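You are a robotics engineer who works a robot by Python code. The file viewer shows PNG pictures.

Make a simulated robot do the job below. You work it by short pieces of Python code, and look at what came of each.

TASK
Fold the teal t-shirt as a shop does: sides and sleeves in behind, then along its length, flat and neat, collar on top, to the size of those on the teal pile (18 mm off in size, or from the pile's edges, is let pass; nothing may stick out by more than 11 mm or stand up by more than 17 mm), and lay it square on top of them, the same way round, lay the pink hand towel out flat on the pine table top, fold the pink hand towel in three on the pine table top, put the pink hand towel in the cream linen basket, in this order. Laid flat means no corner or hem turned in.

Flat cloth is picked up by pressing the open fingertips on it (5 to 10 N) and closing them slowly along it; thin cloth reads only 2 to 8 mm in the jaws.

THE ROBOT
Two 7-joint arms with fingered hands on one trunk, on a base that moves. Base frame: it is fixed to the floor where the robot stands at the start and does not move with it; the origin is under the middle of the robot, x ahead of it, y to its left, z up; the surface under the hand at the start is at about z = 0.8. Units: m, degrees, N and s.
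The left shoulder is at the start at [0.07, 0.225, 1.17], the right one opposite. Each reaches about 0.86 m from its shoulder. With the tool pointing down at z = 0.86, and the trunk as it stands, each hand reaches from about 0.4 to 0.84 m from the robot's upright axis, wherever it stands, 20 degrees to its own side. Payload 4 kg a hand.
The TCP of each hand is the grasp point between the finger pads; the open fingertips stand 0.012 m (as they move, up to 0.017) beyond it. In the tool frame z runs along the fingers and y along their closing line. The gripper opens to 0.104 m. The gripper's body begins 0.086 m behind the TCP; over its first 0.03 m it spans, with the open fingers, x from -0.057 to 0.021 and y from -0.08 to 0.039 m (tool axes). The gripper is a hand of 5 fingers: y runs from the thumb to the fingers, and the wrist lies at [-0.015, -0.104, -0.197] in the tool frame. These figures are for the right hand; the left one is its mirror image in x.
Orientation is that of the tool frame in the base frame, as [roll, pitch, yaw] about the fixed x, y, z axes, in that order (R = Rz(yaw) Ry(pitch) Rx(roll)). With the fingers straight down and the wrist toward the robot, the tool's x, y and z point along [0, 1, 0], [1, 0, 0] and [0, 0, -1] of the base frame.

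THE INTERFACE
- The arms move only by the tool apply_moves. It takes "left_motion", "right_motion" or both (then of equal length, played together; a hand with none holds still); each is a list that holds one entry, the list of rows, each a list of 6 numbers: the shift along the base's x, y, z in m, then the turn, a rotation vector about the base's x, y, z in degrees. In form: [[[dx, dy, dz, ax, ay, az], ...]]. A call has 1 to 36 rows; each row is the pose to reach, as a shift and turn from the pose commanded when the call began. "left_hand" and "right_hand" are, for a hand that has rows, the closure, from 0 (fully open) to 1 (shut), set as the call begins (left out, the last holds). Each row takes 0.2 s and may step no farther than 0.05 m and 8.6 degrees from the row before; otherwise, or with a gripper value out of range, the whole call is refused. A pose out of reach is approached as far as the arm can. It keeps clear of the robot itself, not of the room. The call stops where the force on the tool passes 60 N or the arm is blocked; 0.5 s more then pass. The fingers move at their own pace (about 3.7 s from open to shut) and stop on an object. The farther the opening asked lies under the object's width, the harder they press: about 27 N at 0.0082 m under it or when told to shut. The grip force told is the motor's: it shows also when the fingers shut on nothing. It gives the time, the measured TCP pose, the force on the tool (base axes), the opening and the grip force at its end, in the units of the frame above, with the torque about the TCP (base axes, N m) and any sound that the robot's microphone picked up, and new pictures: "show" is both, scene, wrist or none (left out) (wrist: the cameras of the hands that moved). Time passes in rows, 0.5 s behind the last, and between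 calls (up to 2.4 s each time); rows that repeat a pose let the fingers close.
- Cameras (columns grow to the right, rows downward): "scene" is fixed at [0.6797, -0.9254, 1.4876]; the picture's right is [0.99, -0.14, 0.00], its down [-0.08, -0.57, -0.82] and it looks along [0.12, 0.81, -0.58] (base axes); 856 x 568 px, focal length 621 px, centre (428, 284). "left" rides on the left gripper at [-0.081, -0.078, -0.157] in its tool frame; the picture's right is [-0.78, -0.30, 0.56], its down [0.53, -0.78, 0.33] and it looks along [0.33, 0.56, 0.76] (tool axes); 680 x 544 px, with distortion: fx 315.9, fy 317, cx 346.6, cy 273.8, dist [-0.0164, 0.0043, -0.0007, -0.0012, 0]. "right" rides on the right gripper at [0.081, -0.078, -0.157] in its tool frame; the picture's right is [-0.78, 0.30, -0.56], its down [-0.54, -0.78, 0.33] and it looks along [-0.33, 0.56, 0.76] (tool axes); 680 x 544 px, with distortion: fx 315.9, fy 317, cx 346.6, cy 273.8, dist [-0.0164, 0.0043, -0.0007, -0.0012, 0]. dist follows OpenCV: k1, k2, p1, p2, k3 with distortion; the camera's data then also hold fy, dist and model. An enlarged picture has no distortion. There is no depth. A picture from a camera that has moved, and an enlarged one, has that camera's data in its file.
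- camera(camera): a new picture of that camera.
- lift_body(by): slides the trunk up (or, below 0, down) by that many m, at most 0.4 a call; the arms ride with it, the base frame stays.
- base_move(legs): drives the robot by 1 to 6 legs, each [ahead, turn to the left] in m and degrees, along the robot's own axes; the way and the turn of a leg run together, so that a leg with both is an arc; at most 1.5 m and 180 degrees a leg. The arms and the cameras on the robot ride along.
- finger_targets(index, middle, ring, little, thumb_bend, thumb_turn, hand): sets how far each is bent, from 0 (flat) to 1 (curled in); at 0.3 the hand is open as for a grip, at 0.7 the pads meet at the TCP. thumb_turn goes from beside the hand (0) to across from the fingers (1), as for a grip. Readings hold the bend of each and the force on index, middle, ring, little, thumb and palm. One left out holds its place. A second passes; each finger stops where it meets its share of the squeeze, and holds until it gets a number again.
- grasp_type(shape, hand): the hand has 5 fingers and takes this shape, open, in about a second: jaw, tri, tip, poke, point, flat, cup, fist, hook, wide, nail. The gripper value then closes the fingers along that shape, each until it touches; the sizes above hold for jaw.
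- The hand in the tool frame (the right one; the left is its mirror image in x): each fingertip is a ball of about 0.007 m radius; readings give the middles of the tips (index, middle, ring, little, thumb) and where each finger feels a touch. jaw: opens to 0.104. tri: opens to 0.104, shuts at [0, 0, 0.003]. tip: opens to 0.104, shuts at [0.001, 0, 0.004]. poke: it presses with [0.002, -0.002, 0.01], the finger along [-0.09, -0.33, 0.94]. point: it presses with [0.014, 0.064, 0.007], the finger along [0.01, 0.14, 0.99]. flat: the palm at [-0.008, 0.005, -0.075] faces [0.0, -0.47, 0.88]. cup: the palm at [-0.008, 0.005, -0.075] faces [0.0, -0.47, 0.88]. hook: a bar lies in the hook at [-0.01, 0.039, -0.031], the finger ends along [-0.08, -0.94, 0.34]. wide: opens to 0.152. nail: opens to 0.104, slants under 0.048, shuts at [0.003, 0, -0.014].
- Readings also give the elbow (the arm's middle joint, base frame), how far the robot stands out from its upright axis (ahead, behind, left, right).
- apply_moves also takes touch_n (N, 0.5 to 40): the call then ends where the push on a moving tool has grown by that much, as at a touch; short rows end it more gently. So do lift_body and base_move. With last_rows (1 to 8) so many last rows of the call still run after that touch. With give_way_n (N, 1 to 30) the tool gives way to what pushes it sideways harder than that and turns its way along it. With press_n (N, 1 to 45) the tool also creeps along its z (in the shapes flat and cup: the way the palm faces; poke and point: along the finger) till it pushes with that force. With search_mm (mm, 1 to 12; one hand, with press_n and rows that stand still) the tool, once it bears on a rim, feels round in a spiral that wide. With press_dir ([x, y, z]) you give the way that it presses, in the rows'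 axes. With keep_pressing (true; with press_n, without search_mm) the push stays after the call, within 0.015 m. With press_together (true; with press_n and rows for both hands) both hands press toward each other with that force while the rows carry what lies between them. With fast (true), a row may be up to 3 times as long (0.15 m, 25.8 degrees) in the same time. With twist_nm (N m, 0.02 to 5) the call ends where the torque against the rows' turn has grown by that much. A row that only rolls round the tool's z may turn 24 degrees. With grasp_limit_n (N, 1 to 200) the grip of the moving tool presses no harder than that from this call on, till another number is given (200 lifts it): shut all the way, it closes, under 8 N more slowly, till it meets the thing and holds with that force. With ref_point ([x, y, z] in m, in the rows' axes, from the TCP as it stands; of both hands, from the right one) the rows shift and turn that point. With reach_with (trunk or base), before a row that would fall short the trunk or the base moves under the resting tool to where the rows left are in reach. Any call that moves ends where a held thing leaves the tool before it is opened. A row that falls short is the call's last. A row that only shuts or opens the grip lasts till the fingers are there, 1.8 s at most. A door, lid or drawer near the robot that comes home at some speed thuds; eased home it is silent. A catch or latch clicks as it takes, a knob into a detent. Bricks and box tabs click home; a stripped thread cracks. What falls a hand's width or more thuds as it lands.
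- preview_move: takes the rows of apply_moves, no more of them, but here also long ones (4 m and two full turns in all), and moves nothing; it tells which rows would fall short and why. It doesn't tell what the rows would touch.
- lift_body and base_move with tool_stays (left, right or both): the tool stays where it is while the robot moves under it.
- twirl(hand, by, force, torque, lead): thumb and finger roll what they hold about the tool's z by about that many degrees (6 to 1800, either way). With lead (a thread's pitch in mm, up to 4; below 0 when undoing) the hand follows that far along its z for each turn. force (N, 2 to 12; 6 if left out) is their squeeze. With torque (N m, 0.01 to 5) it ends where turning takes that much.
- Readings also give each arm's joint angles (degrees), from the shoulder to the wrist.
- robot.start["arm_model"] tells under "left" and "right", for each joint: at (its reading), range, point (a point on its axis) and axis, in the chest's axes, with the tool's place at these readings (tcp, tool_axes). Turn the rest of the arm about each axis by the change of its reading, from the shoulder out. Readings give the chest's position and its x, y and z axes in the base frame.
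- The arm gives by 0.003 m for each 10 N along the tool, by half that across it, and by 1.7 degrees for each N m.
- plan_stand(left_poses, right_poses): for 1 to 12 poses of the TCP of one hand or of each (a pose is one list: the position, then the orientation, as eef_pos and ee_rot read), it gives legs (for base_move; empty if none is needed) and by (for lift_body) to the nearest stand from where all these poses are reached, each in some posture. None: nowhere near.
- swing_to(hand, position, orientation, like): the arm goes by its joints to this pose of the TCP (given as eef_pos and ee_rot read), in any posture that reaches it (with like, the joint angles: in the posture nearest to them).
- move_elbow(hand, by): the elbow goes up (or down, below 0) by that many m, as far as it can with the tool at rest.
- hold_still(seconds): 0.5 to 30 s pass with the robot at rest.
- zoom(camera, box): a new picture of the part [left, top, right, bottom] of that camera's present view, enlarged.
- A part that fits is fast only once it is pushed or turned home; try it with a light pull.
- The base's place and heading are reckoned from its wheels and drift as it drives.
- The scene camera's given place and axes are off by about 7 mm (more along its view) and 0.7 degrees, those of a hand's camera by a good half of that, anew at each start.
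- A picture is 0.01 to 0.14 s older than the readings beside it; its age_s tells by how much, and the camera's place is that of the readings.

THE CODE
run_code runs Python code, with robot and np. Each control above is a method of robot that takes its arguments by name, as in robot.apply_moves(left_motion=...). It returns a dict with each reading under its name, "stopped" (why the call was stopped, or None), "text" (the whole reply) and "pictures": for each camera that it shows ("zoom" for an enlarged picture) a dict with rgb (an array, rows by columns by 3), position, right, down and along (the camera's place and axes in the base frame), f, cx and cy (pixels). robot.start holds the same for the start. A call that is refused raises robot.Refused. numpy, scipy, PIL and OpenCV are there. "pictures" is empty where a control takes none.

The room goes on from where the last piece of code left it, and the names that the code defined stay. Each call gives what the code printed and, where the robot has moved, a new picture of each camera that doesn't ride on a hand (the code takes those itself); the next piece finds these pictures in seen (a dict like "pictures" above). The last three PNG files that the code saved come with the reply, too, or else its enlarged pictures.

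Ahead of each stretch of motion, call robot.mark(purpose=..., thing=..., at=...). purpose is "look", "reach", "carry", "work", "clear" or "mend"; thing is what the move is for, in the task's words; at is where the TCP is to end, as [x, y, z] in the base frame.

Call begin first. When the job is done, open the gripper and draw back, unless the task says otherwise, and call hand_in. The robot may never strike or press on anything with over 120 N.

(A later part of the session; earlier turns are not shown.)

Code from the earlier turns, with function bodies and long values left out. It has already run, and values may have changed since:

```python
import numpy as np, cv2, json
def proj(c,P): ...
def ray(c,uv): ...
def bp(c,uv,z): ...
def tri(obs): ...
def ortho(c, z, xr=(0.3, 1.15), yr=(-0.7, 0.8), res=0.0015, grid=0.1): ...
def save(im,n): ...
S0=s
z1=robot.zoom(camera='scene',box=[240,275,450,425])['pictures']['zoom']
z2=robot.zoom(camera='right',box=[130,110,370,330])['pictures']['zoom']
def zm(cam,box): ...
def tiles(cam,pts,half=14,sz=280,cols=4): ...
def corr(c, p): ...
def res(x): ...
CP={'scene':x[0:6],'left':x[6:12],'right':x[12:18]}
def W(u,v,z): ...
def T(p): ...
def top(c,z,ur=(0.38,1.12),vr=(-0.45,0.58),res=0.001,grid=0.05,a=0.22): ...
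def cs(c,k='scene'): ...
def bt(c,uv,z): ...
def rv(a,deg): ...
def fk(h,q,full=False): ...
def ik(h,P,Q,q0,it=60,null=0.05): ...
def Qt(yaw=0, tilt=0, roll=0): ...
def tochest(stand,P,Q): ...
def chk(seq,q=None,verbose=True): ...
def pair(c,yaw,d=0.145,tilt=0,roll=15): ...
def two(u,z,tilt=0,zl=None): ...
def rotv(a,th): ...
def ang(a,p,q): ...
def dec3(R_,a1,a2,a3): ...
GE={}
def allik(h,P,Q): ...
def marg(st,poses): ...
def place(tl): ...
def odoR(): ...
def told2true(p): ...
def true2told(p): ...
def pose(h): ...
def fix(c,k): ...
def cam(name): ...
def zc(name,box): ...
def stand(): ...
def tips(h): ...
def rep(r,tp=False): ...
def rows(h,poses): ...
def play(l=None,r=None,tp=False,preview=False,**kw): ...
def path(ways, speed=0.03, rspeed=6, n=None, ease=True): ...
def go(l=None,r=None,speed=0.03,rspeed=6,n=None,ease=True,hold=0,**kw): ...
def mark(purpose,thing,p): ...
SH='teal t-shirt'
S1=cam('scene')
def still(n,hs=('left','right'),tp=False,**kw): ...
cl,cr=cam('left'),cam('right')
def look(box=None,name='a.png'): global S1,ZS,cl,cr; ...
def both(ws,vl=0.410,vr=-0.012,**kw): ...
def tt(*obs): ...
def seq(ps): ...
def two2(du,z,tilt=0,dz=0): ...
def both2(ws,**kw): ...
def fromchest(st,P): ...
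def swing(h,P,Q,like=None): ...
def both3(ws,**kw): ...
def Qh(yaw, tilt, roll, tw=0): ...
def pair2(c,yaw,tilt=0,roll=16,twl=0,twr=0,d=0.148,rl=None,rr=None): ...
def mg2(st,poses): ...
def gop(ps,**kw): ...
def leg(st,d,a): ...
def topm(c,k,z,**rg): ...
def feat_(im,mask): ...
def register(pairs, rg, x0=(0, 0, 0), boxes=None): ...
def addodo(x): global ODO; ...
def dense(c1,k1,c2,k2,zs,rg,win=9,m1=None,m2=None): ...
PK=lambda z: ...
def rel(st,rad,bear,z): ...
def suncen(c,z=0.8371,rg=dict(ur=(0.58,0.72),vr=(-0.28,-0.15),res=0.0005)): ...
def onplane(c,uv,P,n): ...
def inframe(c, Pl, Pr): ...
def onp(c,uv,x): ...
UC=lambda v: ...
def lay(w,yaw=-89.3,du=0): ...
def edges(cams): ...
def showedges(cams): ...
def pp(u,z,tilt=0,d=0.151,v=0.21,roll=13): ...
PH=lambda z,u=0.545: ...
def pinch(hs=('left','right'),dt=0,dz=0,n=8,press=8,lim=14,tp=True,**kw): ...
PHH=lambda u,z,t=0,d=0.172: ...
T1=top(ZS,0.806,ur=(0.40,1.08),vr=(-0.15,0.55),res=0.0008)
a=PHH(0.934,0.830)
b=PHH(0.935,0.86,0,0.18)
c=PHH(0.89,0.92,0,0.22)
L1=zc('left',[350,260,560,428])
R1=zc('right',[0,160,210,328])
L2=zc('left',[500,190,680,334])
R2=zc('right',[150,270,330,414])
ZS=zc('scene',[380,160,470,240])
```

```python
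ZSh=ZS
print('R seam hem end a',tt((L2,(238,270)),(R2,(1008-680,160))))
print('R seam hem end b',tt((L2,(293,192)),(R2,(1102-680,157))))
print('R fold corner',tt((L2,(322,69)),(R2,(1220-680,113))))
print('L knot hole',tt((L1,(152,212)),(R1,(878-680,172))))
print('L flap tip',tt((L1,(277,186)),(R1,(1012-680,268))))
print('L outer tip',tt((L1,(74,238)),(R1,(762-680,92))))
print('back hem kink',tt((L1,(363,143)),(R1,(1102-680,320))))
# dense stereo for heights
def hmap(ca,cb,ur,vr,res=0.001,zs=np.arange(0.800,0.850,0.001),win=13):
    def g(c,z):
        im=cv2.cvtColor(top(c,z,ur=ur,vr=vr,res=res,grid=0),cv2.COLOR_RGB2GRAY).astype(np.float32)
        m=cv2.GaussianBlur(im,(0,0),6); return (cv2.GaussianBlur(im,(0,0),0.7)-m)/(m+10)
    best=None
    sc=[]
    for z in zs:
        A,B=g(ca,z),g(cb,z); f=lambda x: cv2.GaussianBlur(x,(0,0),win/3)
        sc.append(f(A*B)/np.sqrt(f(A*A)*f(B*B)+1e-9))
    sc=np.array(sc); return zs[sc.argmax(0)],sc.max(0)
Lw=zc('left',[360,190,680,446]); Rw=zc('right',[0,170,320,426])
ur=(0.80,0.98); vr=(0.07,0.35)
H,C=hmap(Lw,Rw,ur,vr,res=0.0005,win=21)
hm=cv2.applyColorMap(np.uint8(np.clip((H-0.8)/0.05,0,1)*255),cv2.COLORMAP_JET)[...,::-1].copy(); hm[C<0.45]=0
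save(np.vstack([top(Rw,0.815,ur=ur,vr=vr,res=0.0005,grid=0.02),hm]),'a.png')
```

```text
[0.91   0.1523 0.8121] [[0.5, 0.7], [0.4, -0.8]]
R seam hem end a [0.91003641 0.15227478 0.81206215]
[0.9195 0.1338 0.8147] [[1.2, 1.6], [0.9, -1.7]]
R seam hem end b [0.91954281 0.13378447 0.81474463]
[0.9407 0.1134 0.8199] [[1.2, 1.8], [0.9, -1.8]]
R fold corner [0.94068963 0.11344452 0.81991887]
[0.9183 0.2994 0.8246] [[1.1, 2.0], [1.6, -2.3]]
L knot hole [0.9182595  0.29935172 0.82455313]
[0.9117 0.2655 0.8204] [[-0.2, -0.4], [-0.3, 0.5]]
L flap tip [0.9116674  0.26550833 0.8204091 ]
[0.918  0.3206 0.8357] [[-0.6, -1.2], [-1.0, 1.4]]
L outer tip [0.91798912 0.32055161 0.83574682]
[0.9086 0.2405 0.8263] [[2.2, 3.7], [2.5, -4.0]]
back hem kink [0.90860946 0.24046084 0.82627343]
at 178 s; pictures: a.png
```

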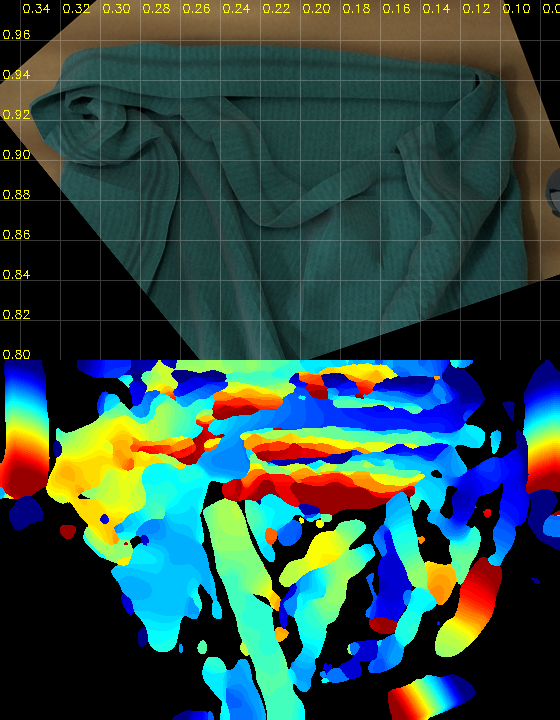

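```python
for n_,c in (('S0',S0),('z1',z1),('z2',z2)): print(n_,c['rgb'].shape,c['f'],c['cx'],c['cy'])
save(z1['rgb'],'a.png')
try:
    save(top(cs(z1,'z1'),0.805,ur=(0.40,1.10),vr=(-0.15,0.55),res=0.0008),'b.png')
except Exception as e: print(e)
ZS=zc('scene',[230,160,470,280]); save(ZS['rgb'],'c.png')
```

```text
S0 (568, 856, 3) 621.3 428.0 284.0
z1 (568, 856, 3) 2352.7 742.3 34.1
z2 (545, 680, 3) 780.4 579.9 405.8
'z1'
at 178 s; pictures: a.png, c.png
```

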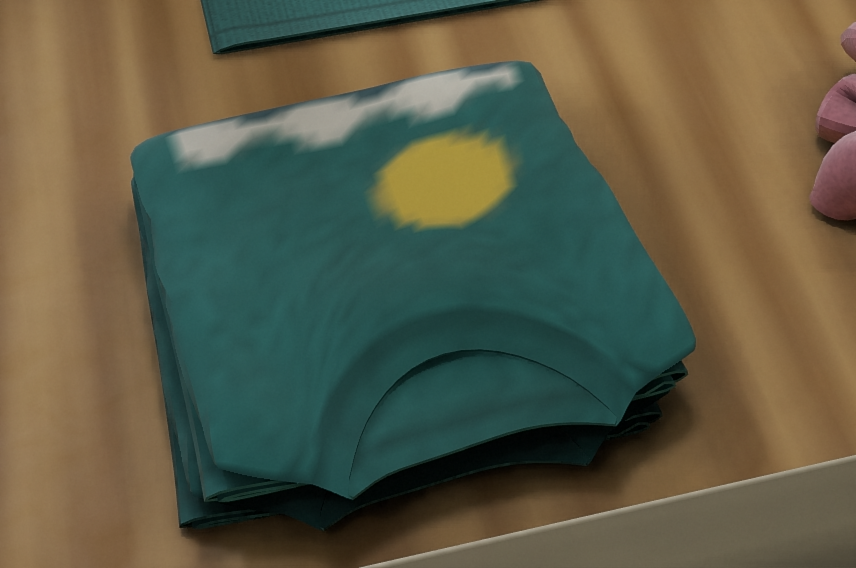

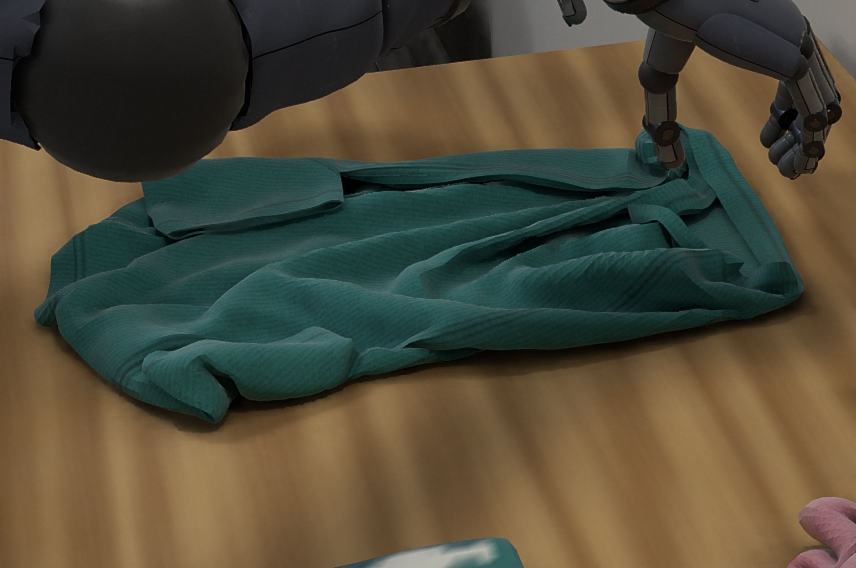

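```python
print(CP.keys())
save(np.hstack([top(cs(S0),0.805,ur=(0.40,1.10),vr=(-0.15,0.55),res=0.001),top(ZS,0.81,ur=(0.40,1.10),vr=(-0.15,0.55),res=0.001)]),'a.png')
save(z2['rgb'],'b.png')
```

```text
dict_keys(['scene', 'left', 'right'])
at 178 s; pictures: a.png, b.png
```

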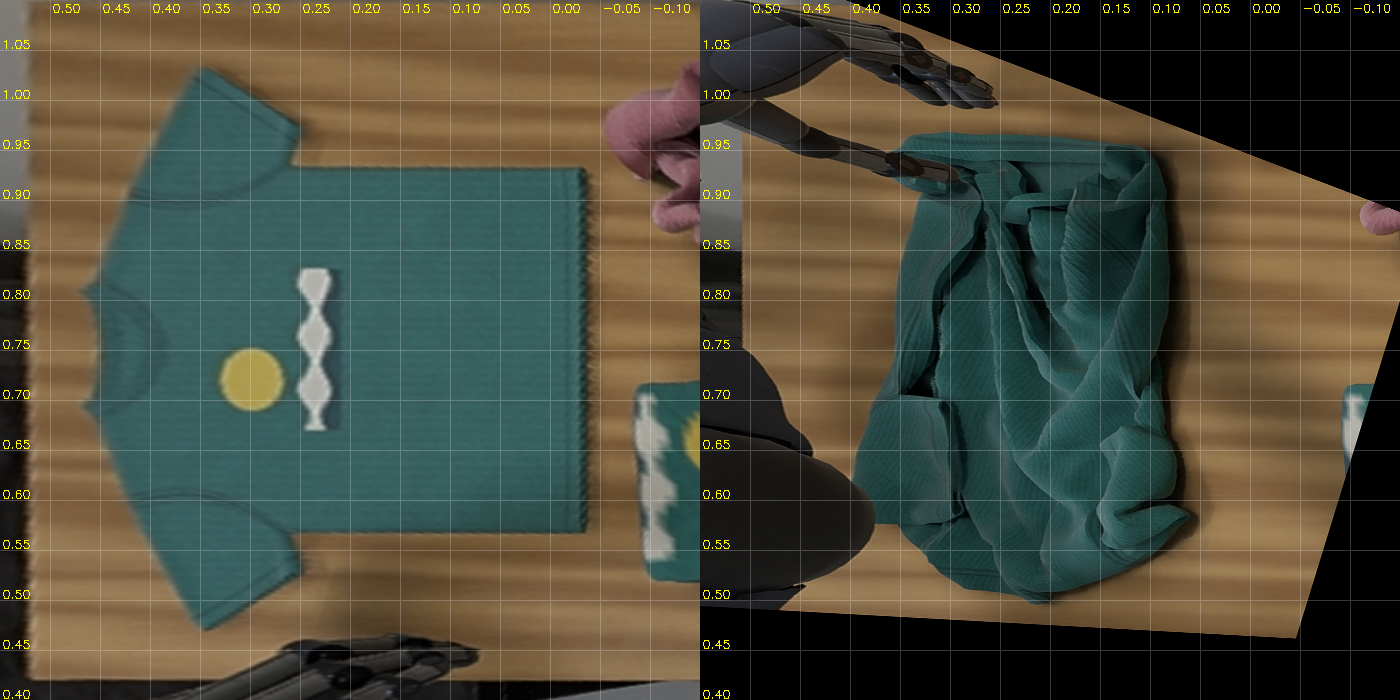

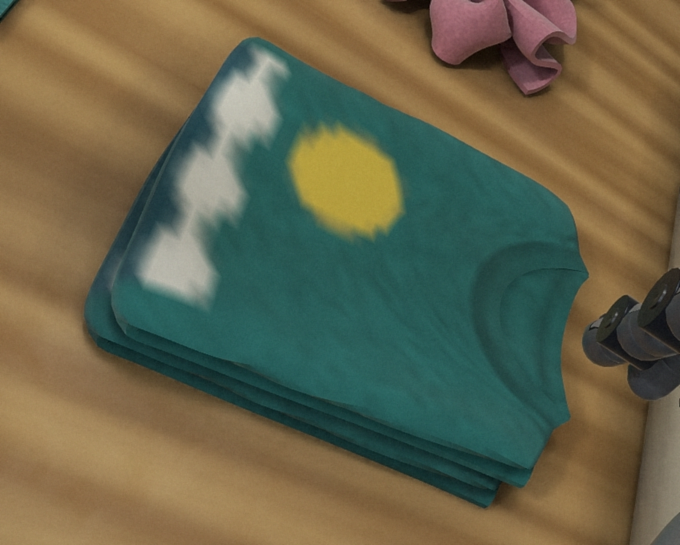

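```python
for px in [(420,358),(470,360),(300,366),(520,385)]:
    print(px,[np.round(bt(ZSh,px,z),3).tolist() for z in (0.815,0.825,0.835)])
print('R2')
for px in [(375,200),(370,280),(390,350),(320,300),(300,400),(430,300)]:
    print(px,[np.round(bt(R2,px,z),3).tolist() for z in (0.815,0.825,0.835)])
print('L2')
for px in [(300,235),(400,300),(520,320),(400,335)]:
    print(px,[np.round(bt(L2,px,z),3).tolist() for z in (0.815,0.825,0.835)])
print('seam end left',[np.round(bt(R1,(115,152),z),3).tolist() for z in (0.825,0.83,0.835)],[np.round(bt(L1,(135,232),z),3).tolist() for z in (0.825,0.83,0.835)])
```

```text
(420, 358) [[0.898, 0.168, 0.815], [0.893, 0.15, 0.825], [0.887, 0.132, 0.835]]
(470, 360) [[0.913, 0.162, 0.815], [0.907, 0.144, 0.825], [0.902, 0.126, 0.835]]
(300, 366) [[0.86, 0.174, 0.815], [0.855, 0.156, 0.825], [0.85, 0.138, 0.835]]
(520, 385) [[0.923, 0.141, 0.815], [0.917, 0.124, 0.825], [0.911, 0.107, 0.835]]
R2
(375, 200) [[0.905, 0.139, 0.815], [0.902, 0.139, 0.825], [0.898, 0.139, 0.835]]
(370, 280) [[0.888, 0.132, 0.815], [0.885, 0.132, 0.825], [0.883, 0.132, 0.835]]
(390, 350) [[0.876, 0.121, 0.815], [0.874, 0.122, 0.825], [0.872, 0.123, 0.835]]
(320, 300) [[0.88, 0.139, 0.815], [0.878, 0.139, 0.825], [0.875, 0.14, 0.835]]
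(300, 400) [[0.86, 0.133, 0.815], [0.858, 0.134, 0.825], [0.857, 0.134, 0.835]]
(430, 300) [[0.89, 0.118, 0.815], [0.887, 0.119, 0.825], [0.884, 0.12, 0.835]]
L2
(300, 235) [[0.91, 0.139, 0.815], [0.907, 0.143, 0.825], [0.903, 0.148, 0.835]]
(400, 300) [[0.888, 0.134, 0.815], [0.886, 0.138, 0.825], [0.883, 0.143, 0.835]]
(520, 320) [[0.875, 0.12, 0.815], [0.873, 0.125, 0.825], [0.87, 0.13, 0.835]]
(400, 335) [[0.882, 0.138, 0.815], [0.88, 0.143, 0.825], [0.877, 0.147, 0.835]]
seam end left [[0.913, 0.314, 0.825], [0.911, 0.31, 0.83], [0.909, 0.307, 0.835]] [[0.916, 0.306, 0.825], [0.914, 0.305, 0.83], [0.912, 0.304, 0.835]]
at 178 s; pictures: none, as the robot has not moved
```

```python
QL=Qt(0,0,8); QR=Qt(80,0,-6)
PL=np.array([0.915,0.313,0.832]); PR=np.array([0.892,0.137,0.825])
st=stand(); print(mg2(st,{'left':(PL,QL),'right':(PR,QR)}))
l=[(PL+[-0.003,0,0.05],Qt(0,0,8)),(PL,QL)]; r_=[(PR+[0,-0.004,0.05],Qt(74,0,-6)),(PR,QR)]
go(l,r_,speed=0.018,rspeed=7.5,preview=True)
mark('mend',SH,PL)
r=go(l,r_,speed=0.018,rspeed=7.5,left_hand=0.64,right_hand=0.69,tp=True)
L1=zc('left',[270,280,450,424]); R1=zc('right',[230,280,410,424]); save(np.hstack([L1['rgb'],R1['rgb']]),'a.png')
ZS=zc('scene',[380,160,470,240]); save(ZS['rgb'],'b.png')
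```

```text
[45, -99]
right hand would fall short: row 12, 13, 14, 15 (row 12: the arm is stretched; short by 0.011 m and 3.0 degrees; no clear posture reaches the last pose from here; it does with the base 0.1 m ahead and 0.0 to the left; it does with the tool turned by [0.0, -30.0, 0.0] degrees about the base axes; with reach_with the robot looks for a place from which the rows are in reach)
left fingertips at the last pose, as now bent (base frame): [[0.887, 0.453, 0.829], [0.884, 0.469, 0.827], [0.881, 0.487, 0.828], [0.881, 0.502, 0.838], [0.824, 0.449, 0.829]]
right fingertips at the last pose, as now bent (base frame): [[0.855, 0.309, 0.822], [0.872, 0.309, 0.82], [0.889, 0.308, 0.821], [0.906, 0.31, 0.833], [0.861, 0.246, 0.822]]
t 180.9 stopped None stand [ 0.198  0.204 -0.27   1.202]
  l [0.9127 0.3124 0.8732] y [ 1.   -0.   -0.01] z [-0.01 -0.14 -0.99] F [2.3, -1.6, 0.9] w 0.0378 g 0.0 ff [0.1, 0.1, 0.0, 0.0, 0.1, 0.0] q [ 67  23 -73  65  47 -56  49]
    tips [[0.9387, 0.3052, 0.8696], [0.9386, 0.3225, 0.8679], [0.9391, 0.3396, 0.8685], [0.9409, 0.3553, 0.8792], [0.885, 0.3117, 0.8707]]
  r [0.8904 0.1331 0.8761] y [ 0.3   0.95 -0.  ] z [-0.1   0.03 -0.99] F [0.4, -0.6, -1.2] w 0.0322 g 0.1 ff [0.1, 0.0, 0.1, 0.0, 0.0, 0.0] q [ 76  -1 -53   9  89 -72 -72]
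    tips [[0.8907, 0.1563, 0.8727], [0.9071, 0.1518, 0.8709], [0.9243, 0.1473, 0.8727], [0.9402, 0.1446, 0.8834], [0.8829, 0.1099, 0.8725]]
  > right hand out of reach, approached as far as the arm can: row 12 (row 12: the arm is stretched; short by 0.011 m and 3.0 degrees)
  > left joints allow a turn about the tool's z of: [70.0, -70.0]
  > right joints allow a turn about the tool's z of: [0.0, 0.0]
at 181 s; pictures: scene, a.png, b.png
```

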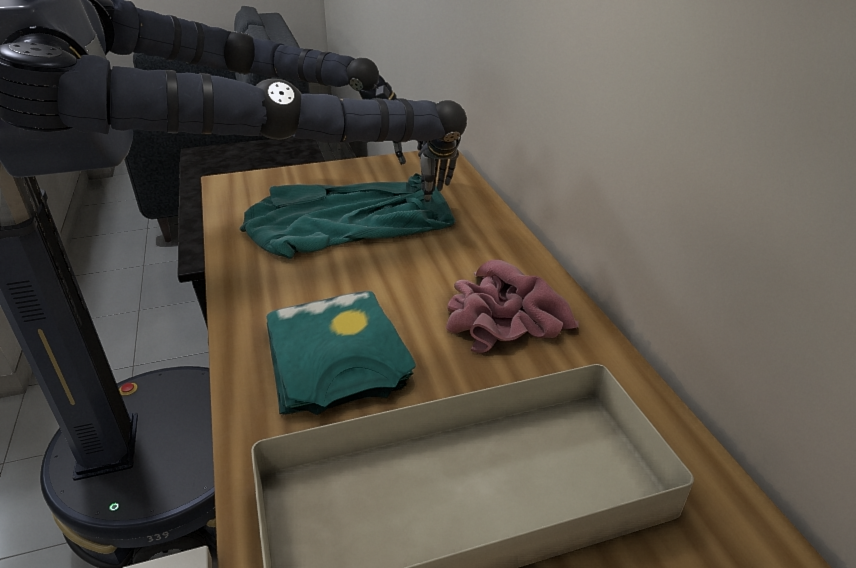

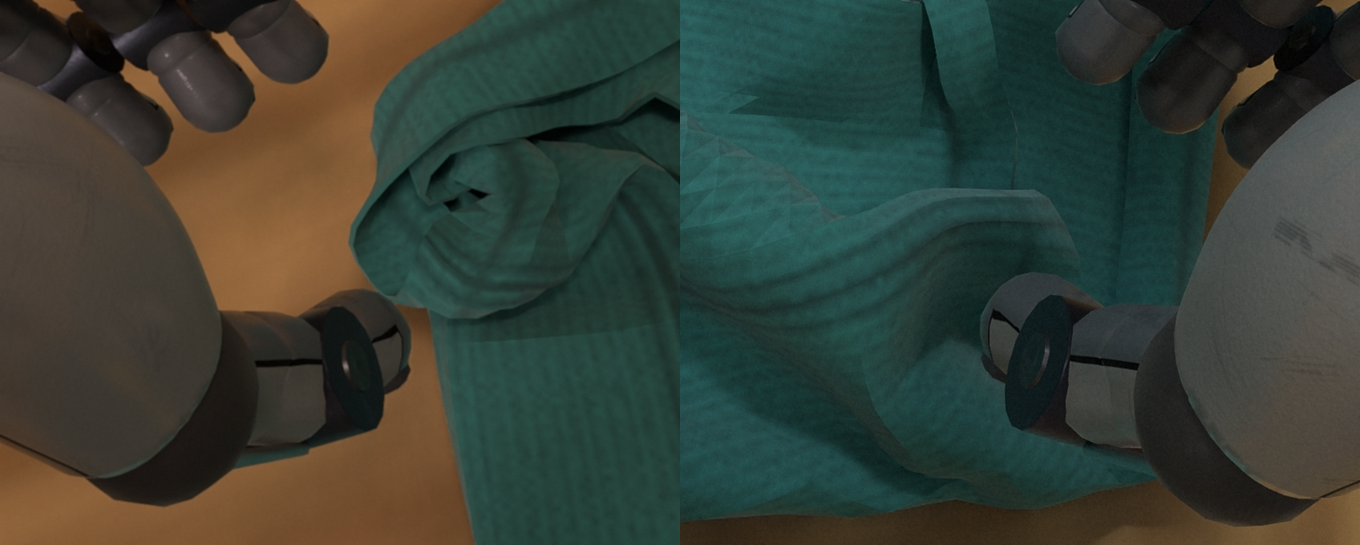

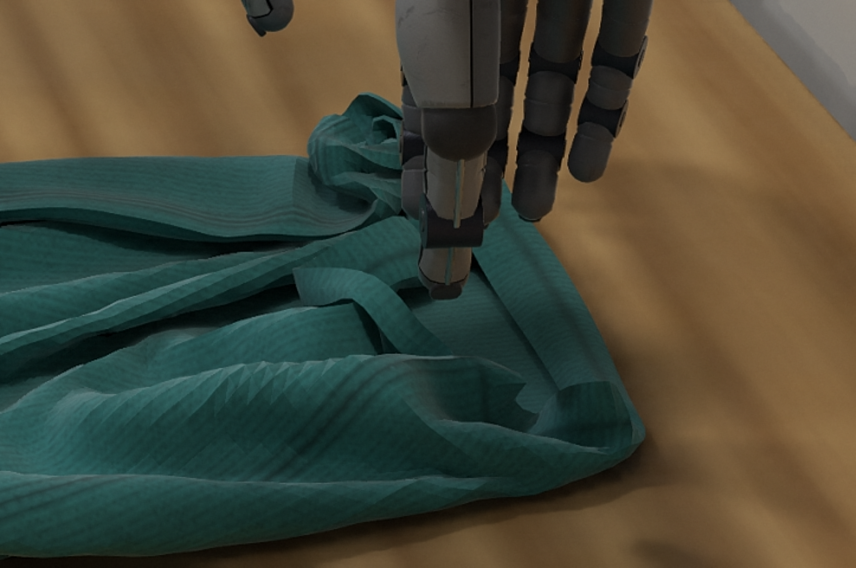

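```python
st=stand()
for yaw in (55,65,72):
    print(yaw,[(ro,mg2(st,{'left':(PL,QL),'right':(PR,Qt(yaw,0,ro))})[1]) for ro in (0,5,10,15,20,25)])
print('seam end L',tt((L1,(432,228)),(cam('scene') and ZS,(345,118))))
print([np.round(bt(L1,(432,228),z),3).tolist() for z in (0.825,0.83,0.835)])
print([np.round(bt(R1,(290,215),z),3).tolist() for z in (0.82,0.825,0.83)],[np.round(bt(R1,(375,215),z),3).tolist() for z in (0.81,0.815,0.82)])
print(robot.start['arm_model']['right'].keys() if isinstance(robot.start['arm_model']['right'],dict) else '')
print(GE['left']['rg'],GE['right']['rg'])
```

```text
55 [(0, 29), (5, 35), (10, 41), (15, 42), (20, 43), (25, 44)]
65 [(0, 19), (5, 28), (10, 35), (15, 41), (20, 44), (25, 45)]
72 [(0, 7), (5, 21), (10, 31), (15, 38), (20, 43), (25, 45)]
[0.9139 0.3053 0.8337] [[-1.8, -4.9], [-2.6, 1.0]]
seam end L [0.91385785 0.30527836 0.83365024]
[[0.916, 0.307, 0.825], [0.914, 0.306, 0.83], [0.912, 0.305, 0.835]]
[[0.89, 0.14, 0.82], [0.888, 0.139, 0.825], [0.886, 0.138, 0.83]] [[0.913, 0.146, 0.81], [0.911, 0.145, 0.815], [0.908, 0.143, 0.82]]
dict_keys(['at', 'range', 'point', 'axis', 'slides', 'tcp', 'tool_axes'])
[[ -66.  170.]
 [ -23.  147.]
 [-147.  147.]
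 [   2.  144.]
 [-164.  164.]
 [-115.  115.]
 [-172.  172.]] [[ -66.  170.]
 [ -23.  147.]
 [-147.  147.]
 [   2.  144.]
 [-164.  164.]
 [-115.  115.]
 [-172.  172.]]
at 181 s; pictures: none, as the robot has not moved
```

```python
def safe(l=None,r=None,**kw):
    k={a:kw[a] for a in ('speed','rspeed','n','ease','hold') if a in kw}
    import io,contextlib
    with contextlib.redirect_stdout(io.StringIO()): o=go(l,r,preview=True,**k)
    if 'fall short' in o['text'] and 'would fall short' in o['text']:
        print('NOT RUN:',[x for x in o['text'].split('\n') if 'short' in x]); raise RuntimeError('short')
    return go(l,r,**kw)
QL=Qt(0,0,8); QR=Qt(72,0,14)
PL=np.array([0.914,0.310,0.832]); PR=np.array([0.892,0.139,0.825])
mark('mend',SH,PL)
r=safe([(PL+[0,0,0.02],QL),(PL,QL)],[(PR+[0,0,0.025],Qt(72,0,12)),(PR,QR)],speed=0.012,rspeed=6,tp=True)
L1=zc('left',[270,280,450,424]); R1=zc('right',[230,280,410,424]); save(np.hstack([L1['rgb'],R1['rgb']]),'a.png')
ZS=zc('scene',[380,160,470,240]); save(ZS['rgb'],'b.png')
```

```text
t 182.9 stopped None stand [ 0.198  0.204 -0.27   1.202]
  l [0.9133 0.3103 0.8325] y [ 1. -0. -0.] z [-0.   -0.14 -0.99] F [2.1, 0.9, 3.6] w 0.0378 g 0.1 ff [0.0, 0.1, 0.0, 0.0, 0.1, 0.1] q [ 64  21 -73  61  44 -51  49]
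    tips [[0.9393, 0.3031, 0.8289], [0.9392, 0.3204, 0.8273], [0.9397, 0.3375, 0.8281], [0.9415, 0.3531, 0.8389], [0.8856, 0.3097, 0.8299]]
  r [0.8921 0.1387 0.8256] y [0.31 0.95 0.  ] z [ 0.23 -0.07 -0.97] F [1.0, -0.6, 0.2] w 0.0322 g 0.0 ff [0.0, 0.0, 0.1, 0.0, 0.1, 0.0] q [ 60  14 -60  51  74 -52 -55]
    tips [[0.894, 0.1614, 0.8203], [0.91, 0.157, 0.8242], [0.9256, 0.1529, 0.832], [0.9372, 0.1515, 0.8475], [0.8857, 0.1151, 0.8221]]
  > left joints allow a turn about the tool's z of: [60.0, -60.0]
  > right joints allow a turn about the tool's z of: [140.0, -20.0]
at 183 s; pictures: scene, a.png, b.png
```

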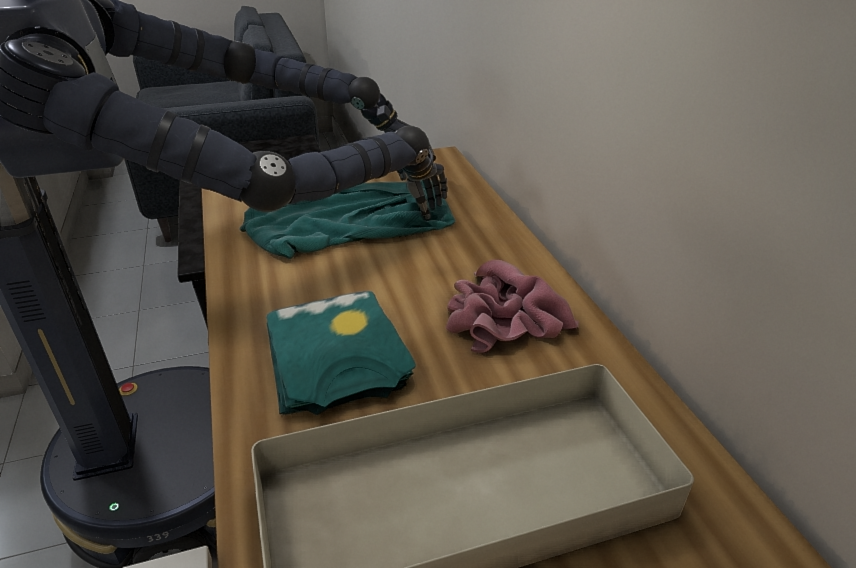

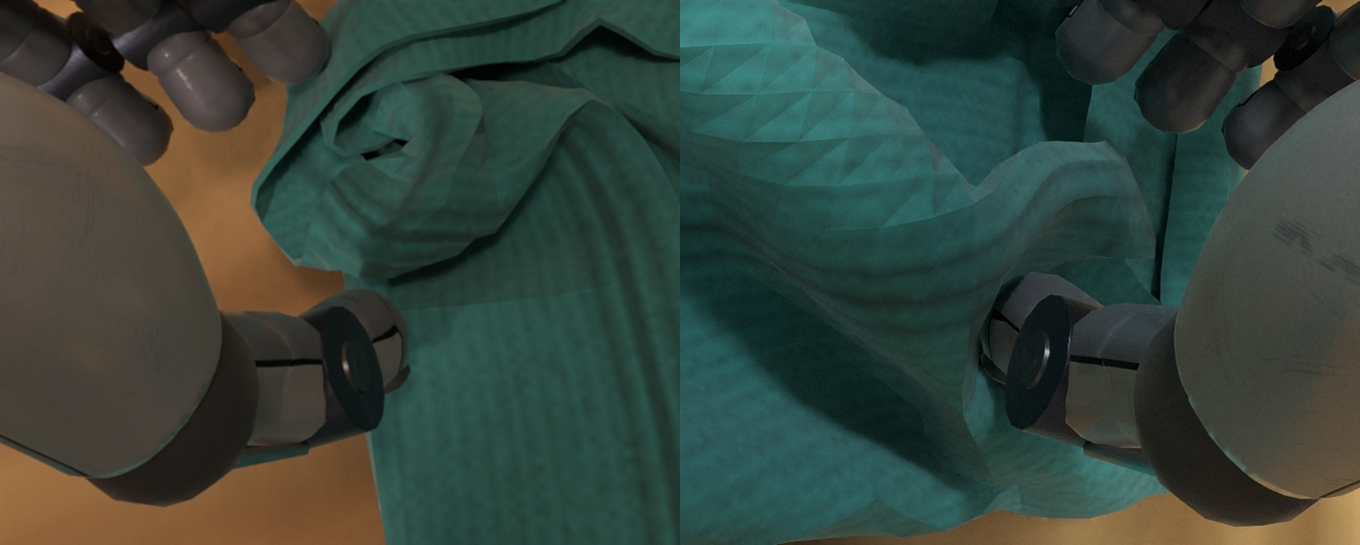

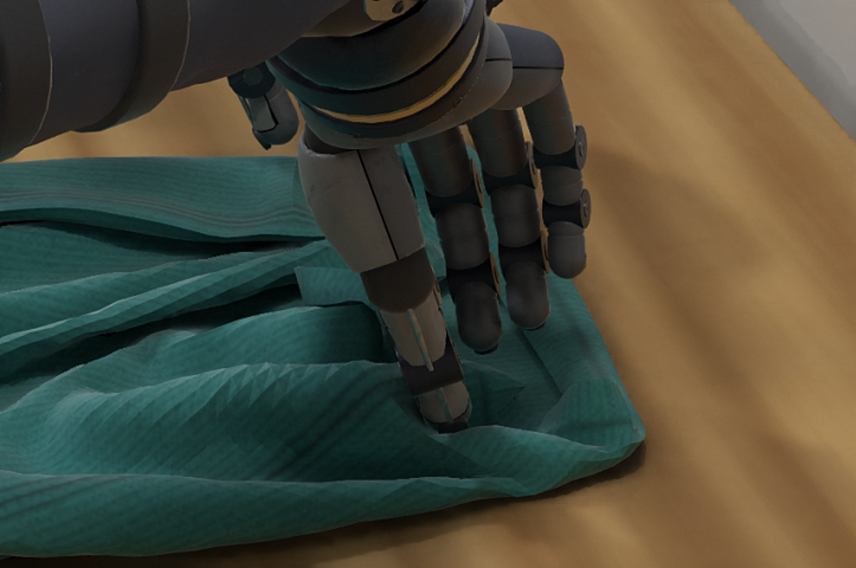

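```python
r=play([(PL+[0,0,-0.002],QL)]*7,[(PR+[0,0,-0.002],QR)]*7,left_hand=1,right_hand=1,grasp_limit_n=14,tp=True)
L1=zc('left',[270,280,450,424]); R1=zc('right',[230,280,410,424]); save(np.hstack([L1['rgb'],R1['rgb']]),'a.png')
```

```text
t 184.8 stopped None stand [ 0.198  0.204 -0.27   1.202]
  l [0.9146 0.3099 0.8302] y [1.   0.   0.01] z [ 0.01 -0.14 -0.99] F [-0.2, -0.1, 3.0] w 0.0 g 2.9 ff [0.0, 0.0, 0.0, 0.0, 0.0, 0.1] q [ 64  21 -73  60  44 -51  49]
    tips [[0.918, 0.302, 0.8269], [0.9159, 0.3196, 0.8237], [0.9156, 0.3375, 0.826], [0.9166, 0.3532, 0.8369], [0.9079, 0.3088, 0.8261]]
  r [0.892  0.139  0.8233] y [0.31 0.95 0.  ] z [ 0.24 -0.07 -0.97] F [0.5, -1.0, -0.1] w 0.0 g 13.8 ff [0.0, 0.0, 0.0, 0.0, 0.0, 0.0] q [ 60  14 -60  51  74 -52 -55]
    tips [[0.8882, 0.1438, 0.8183], [0.9034, 0.1365, 0.822], [0.9179, 0.1309, 0.8299], [0.9288, 0.1279, 0.8463], [0.8902, 0.1304, 0.8192]]
  > left joints allow a turn about the tool's z of: [60.0, -60.0]
  > right joints allow a turn about the tool's z of: [140.0, -20.0]
at 185 s; pictures: scene, a.png
```

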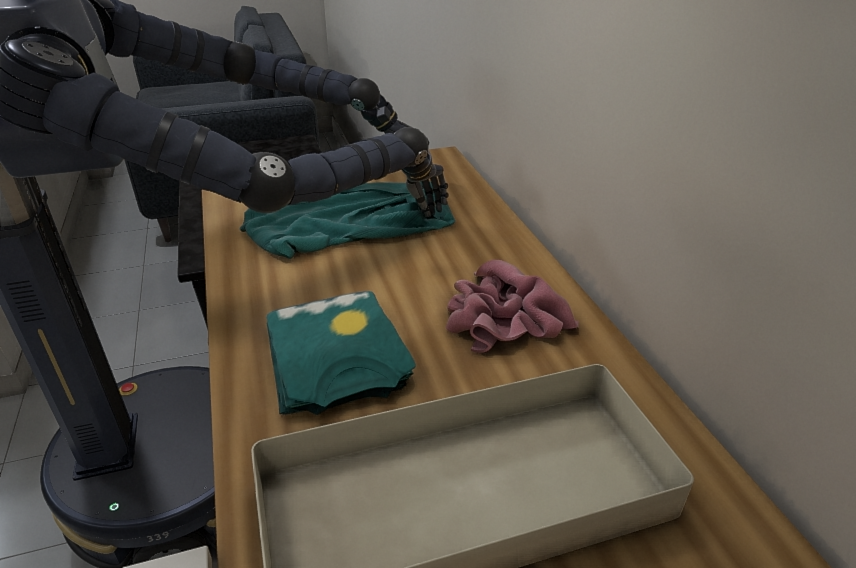

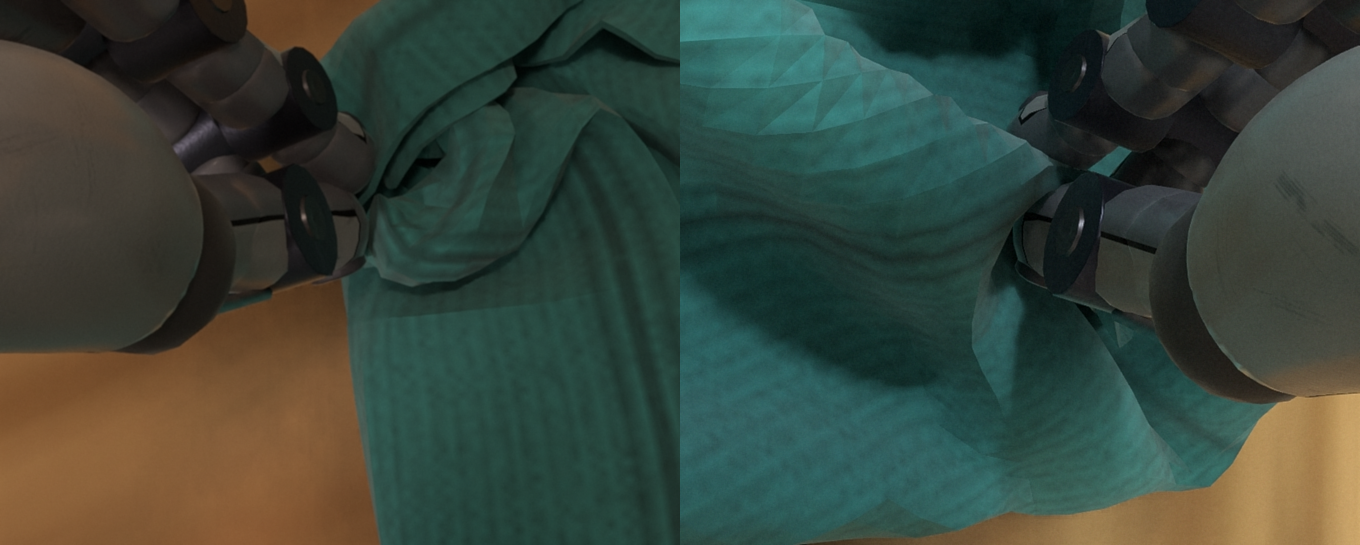

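```python
mark('mend',SH,[0.89,0.35,0.93])
l=[(PL+[0,0,-0.002],QL),(np.array([0.908,0.318,0.87]),QL),(np.array([0.89,0.35,0.93]),QL)]
r_=[(PR+[0,0,-0.002],QR),(np.array([0.89,0.125,0.865]),QR),(np.array([0.88,0.06,0.93]),Qt(60,0,10))]
r=safe(l,r_,speed=0.016,left_hand=1,right_hand=1)
look(box=[200,100,480,286])
```

```text
t 187.8 stopped None stand [ 0.198  0.204 -0.27   1.201]
  l [0.8896 0.3499 0.9303] y [ 1.  0. -0.] z [-0.   -0.14 -0.99] F [2.0, 0.1, 0.6] w 0.0 g 2.9 ff [0.1, 0.0, 0.0, 0.0, 0.0, 0.0] q [ 70  32 -70  78  50 -63  49]
  r [0.8797 0.0594 0.9302] y [0.5  0.86 0.  ] z [ 0.15 -0.09 -0.98] F [0.6, -0.8, -1.8] w 0.0 g 14.5 ff [0.1, 0.0, 0.1, 0.0, 0.0, 0.0] q [ 65  29 -57  70  72 -63 -33]
  > left joints allow a turn about the tool's z of: [80.0, -90.0]
  > right joints allow a turn about the tool's z of: [160.0, -50.0]
at 189 s; pictures: scene, a.png, b.png
```

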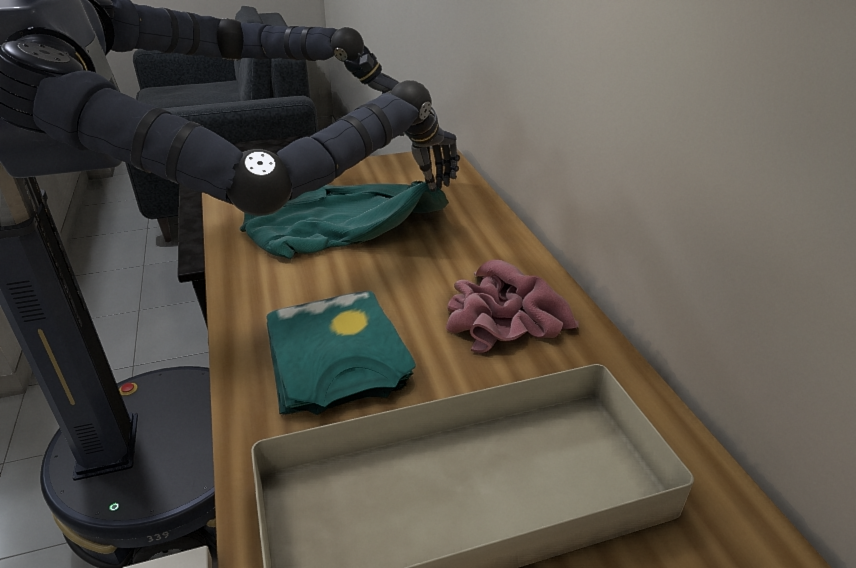

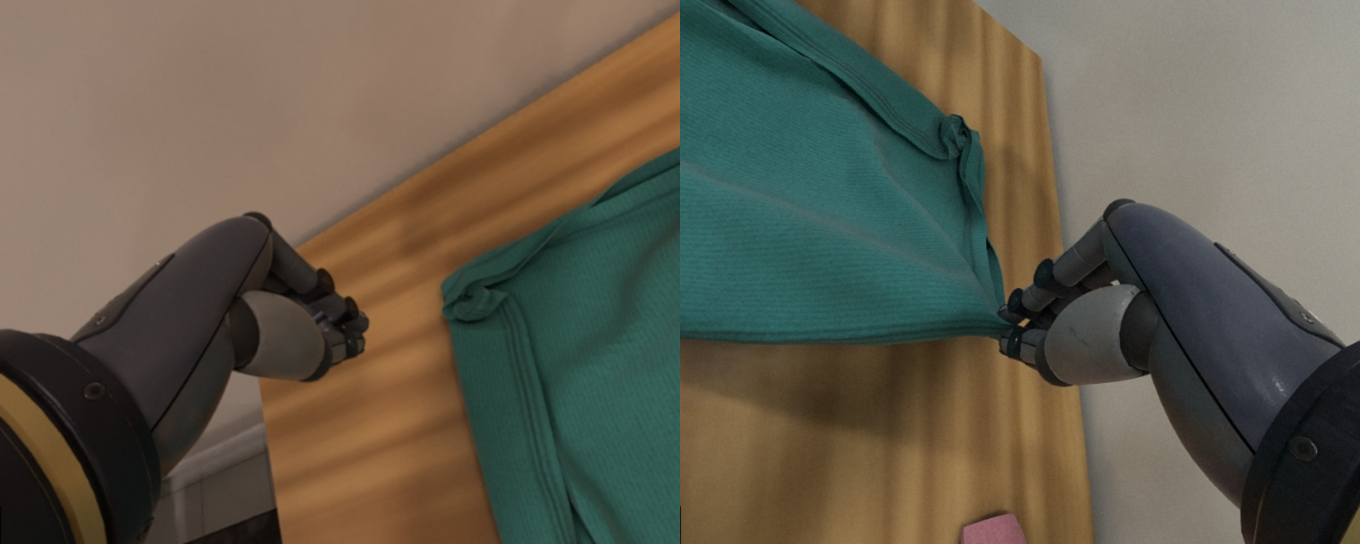

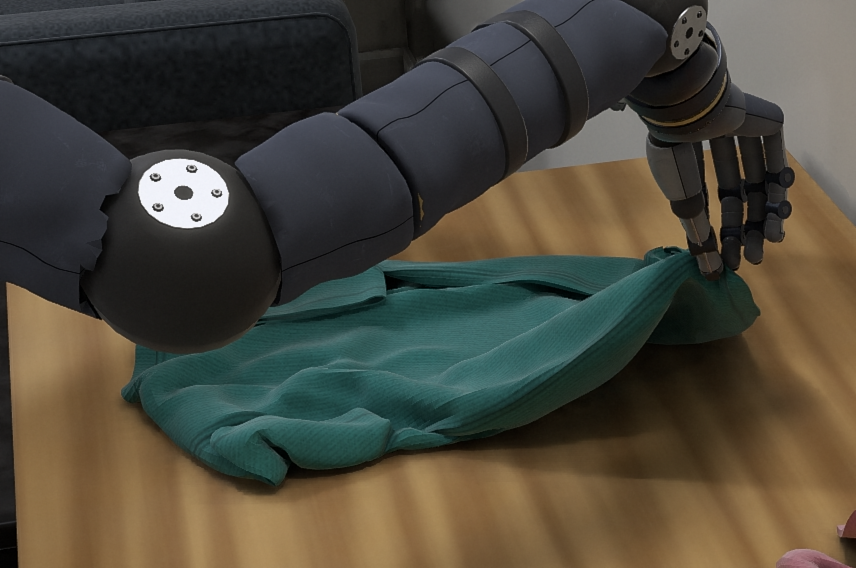

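```python
L1=zc('left',[430,255,550,351]); R1=zc('right',[220,90,340,186]); save(np.hstack([L1['rgb'],R1['rgb']]),'a.png')
ZS=zc('scene',[385,165,455,211]); save(ZS['rgb'],'b.png')
save(np.hstack([top(cl,0.81,ur=(0.55,1.05),vr=(0.0,0.42),res=0.0007),top(cr,0.81,ur=(0.55,1.05),vr=(0.0,0.42),res=0.0007)]),'c.png')
```

```text
at 192 s; pictures: a.png, b.png, c.png
```

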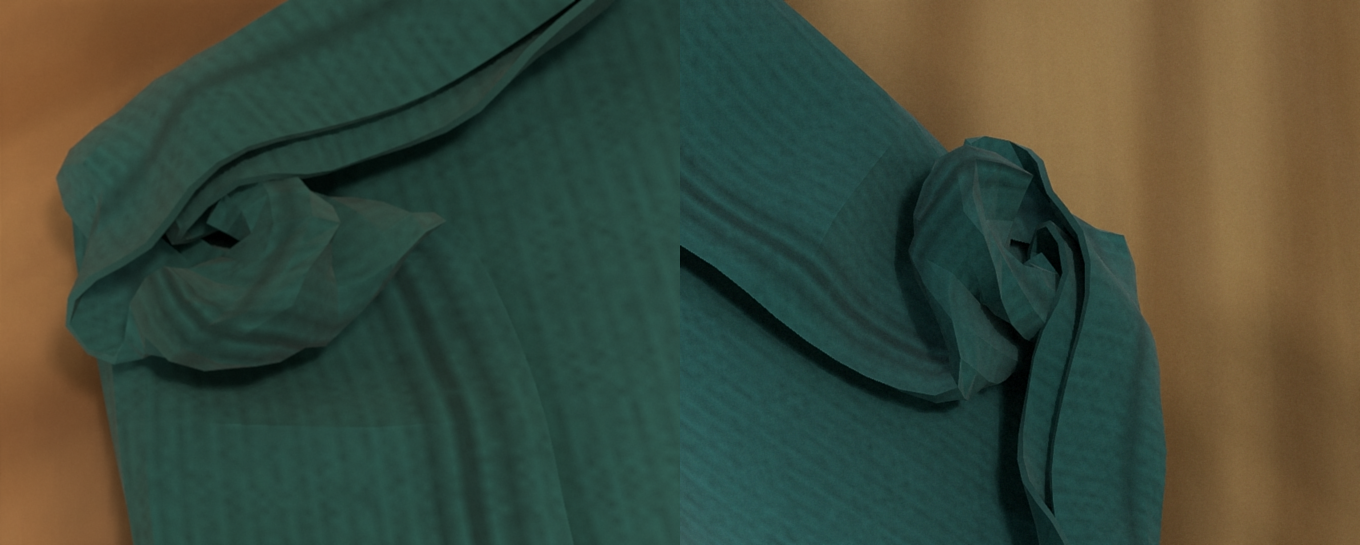

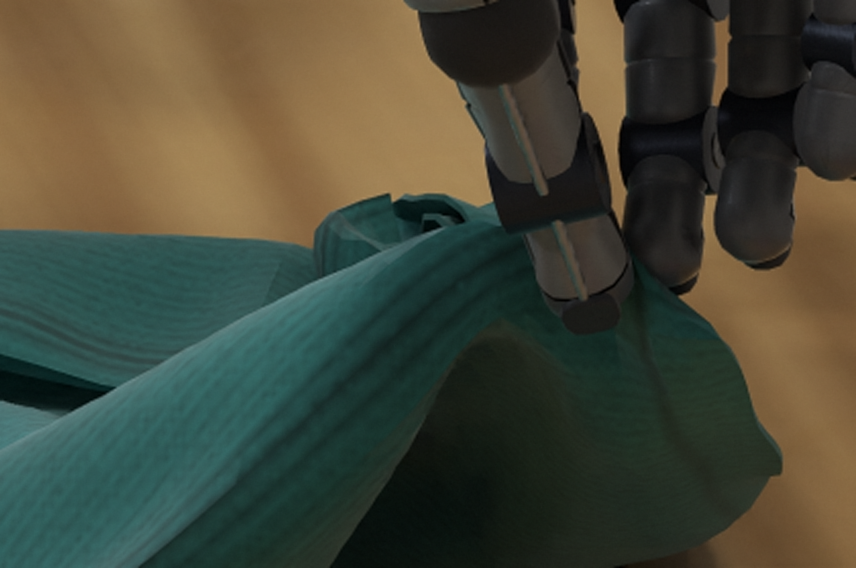

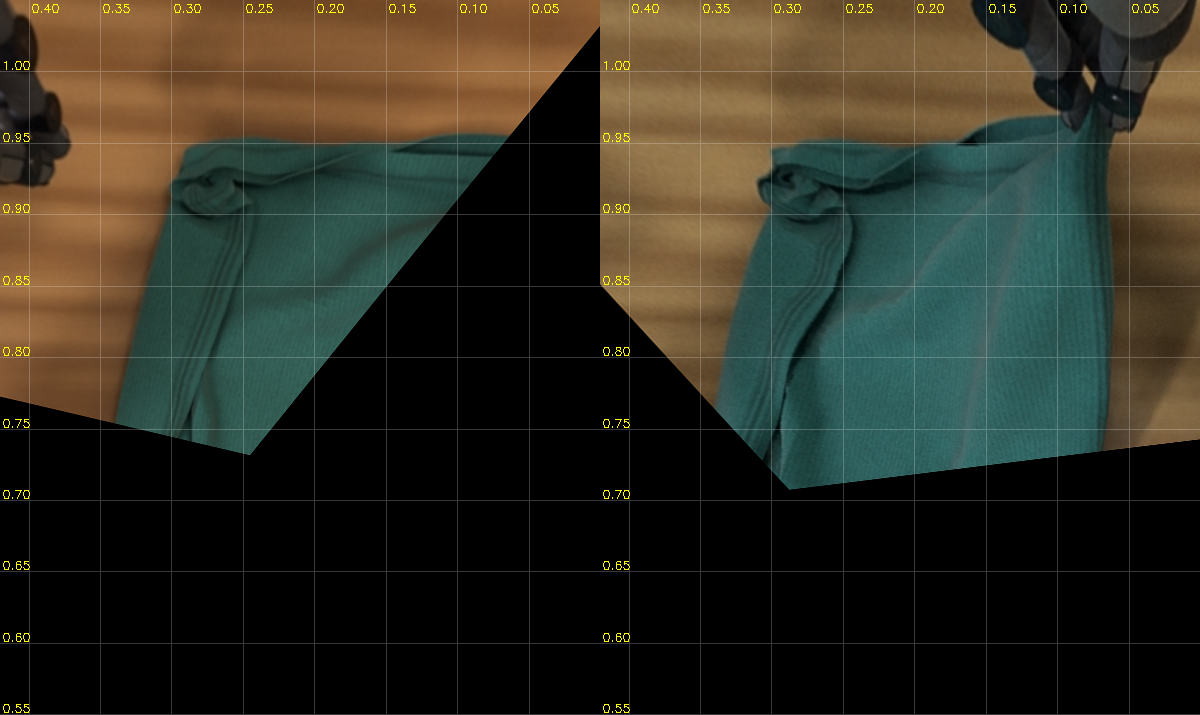

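```python
QL=Qt(-72,0,-14); QR=Qt(60,0,10)
mark('mend',SH,[0.888,0.262,0.865])
l=[(np.array([0.888,0.29,0.90]),Qt(-50,0,-8)),(np.array([0.888,0.262,0.865]),QL)]
r_=[(np.array([0.90,0.04,0.875]),QR),(np.array([0.91,0.03,0.835]),QR)]
r=safe(l,r_,speed=0.02,rspeed=7.5,left_hand=0.64)
L1=zc('left',[290,250,470,394]); R1=zc('right',[150,20,330,164]); save(np.hstack([L1['rgb'],R1['rgb']]),'a.png')
ZS=zc('scene',[370,160,460,230]); save(ZS['rgb'],'b.png')
cl,cr=cam('left'),cam('right')
save(np.hstack([top(cl,0.815,ur=(0.80,1.0),vr=(0.15,0.35),res=0.0003,grid=0.02),top(cr,0.815,ur=(0.80,1.0),vr=(0.15,0.35),res=0.0003,grid=0.02)]),'c.png')
```

```text
t 194.9 stopped None stand [ 0.198  0.204 -0.27   1.201]
  l [0.8882 0.2617 0.8643] y [ 0.31 -0.95  0.01] z [ 0.23  0.07 -0.97] F [1.7, 0.5, 2.9] w 0.0381 g 0.1 ff [0.1, 0.1, 0.1, 0.1, 0.0, 0.0] q [ 67  20 -72  59  82 -49 -46]
  r [0.9102 0.0306 0.8347] y [0.5  0.87 0.  ] z [ 0.15 -0.09 -0.98] F [0.6, 0.5, -0.5] w 0.0 g 13.8 ff [0.0, 0.0, 0.0, 0.1, 0.0, 0.0] q [ 60  22 -55  49  77 -55 -52]
  > left joints allow a turn about the tool's z of: [30.0, -150.0]
  > right joints allow a turn about the tool's z of: [140.0, -20.0]
at 195 s; pictures: scene, a.png, b.png, c.png
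```

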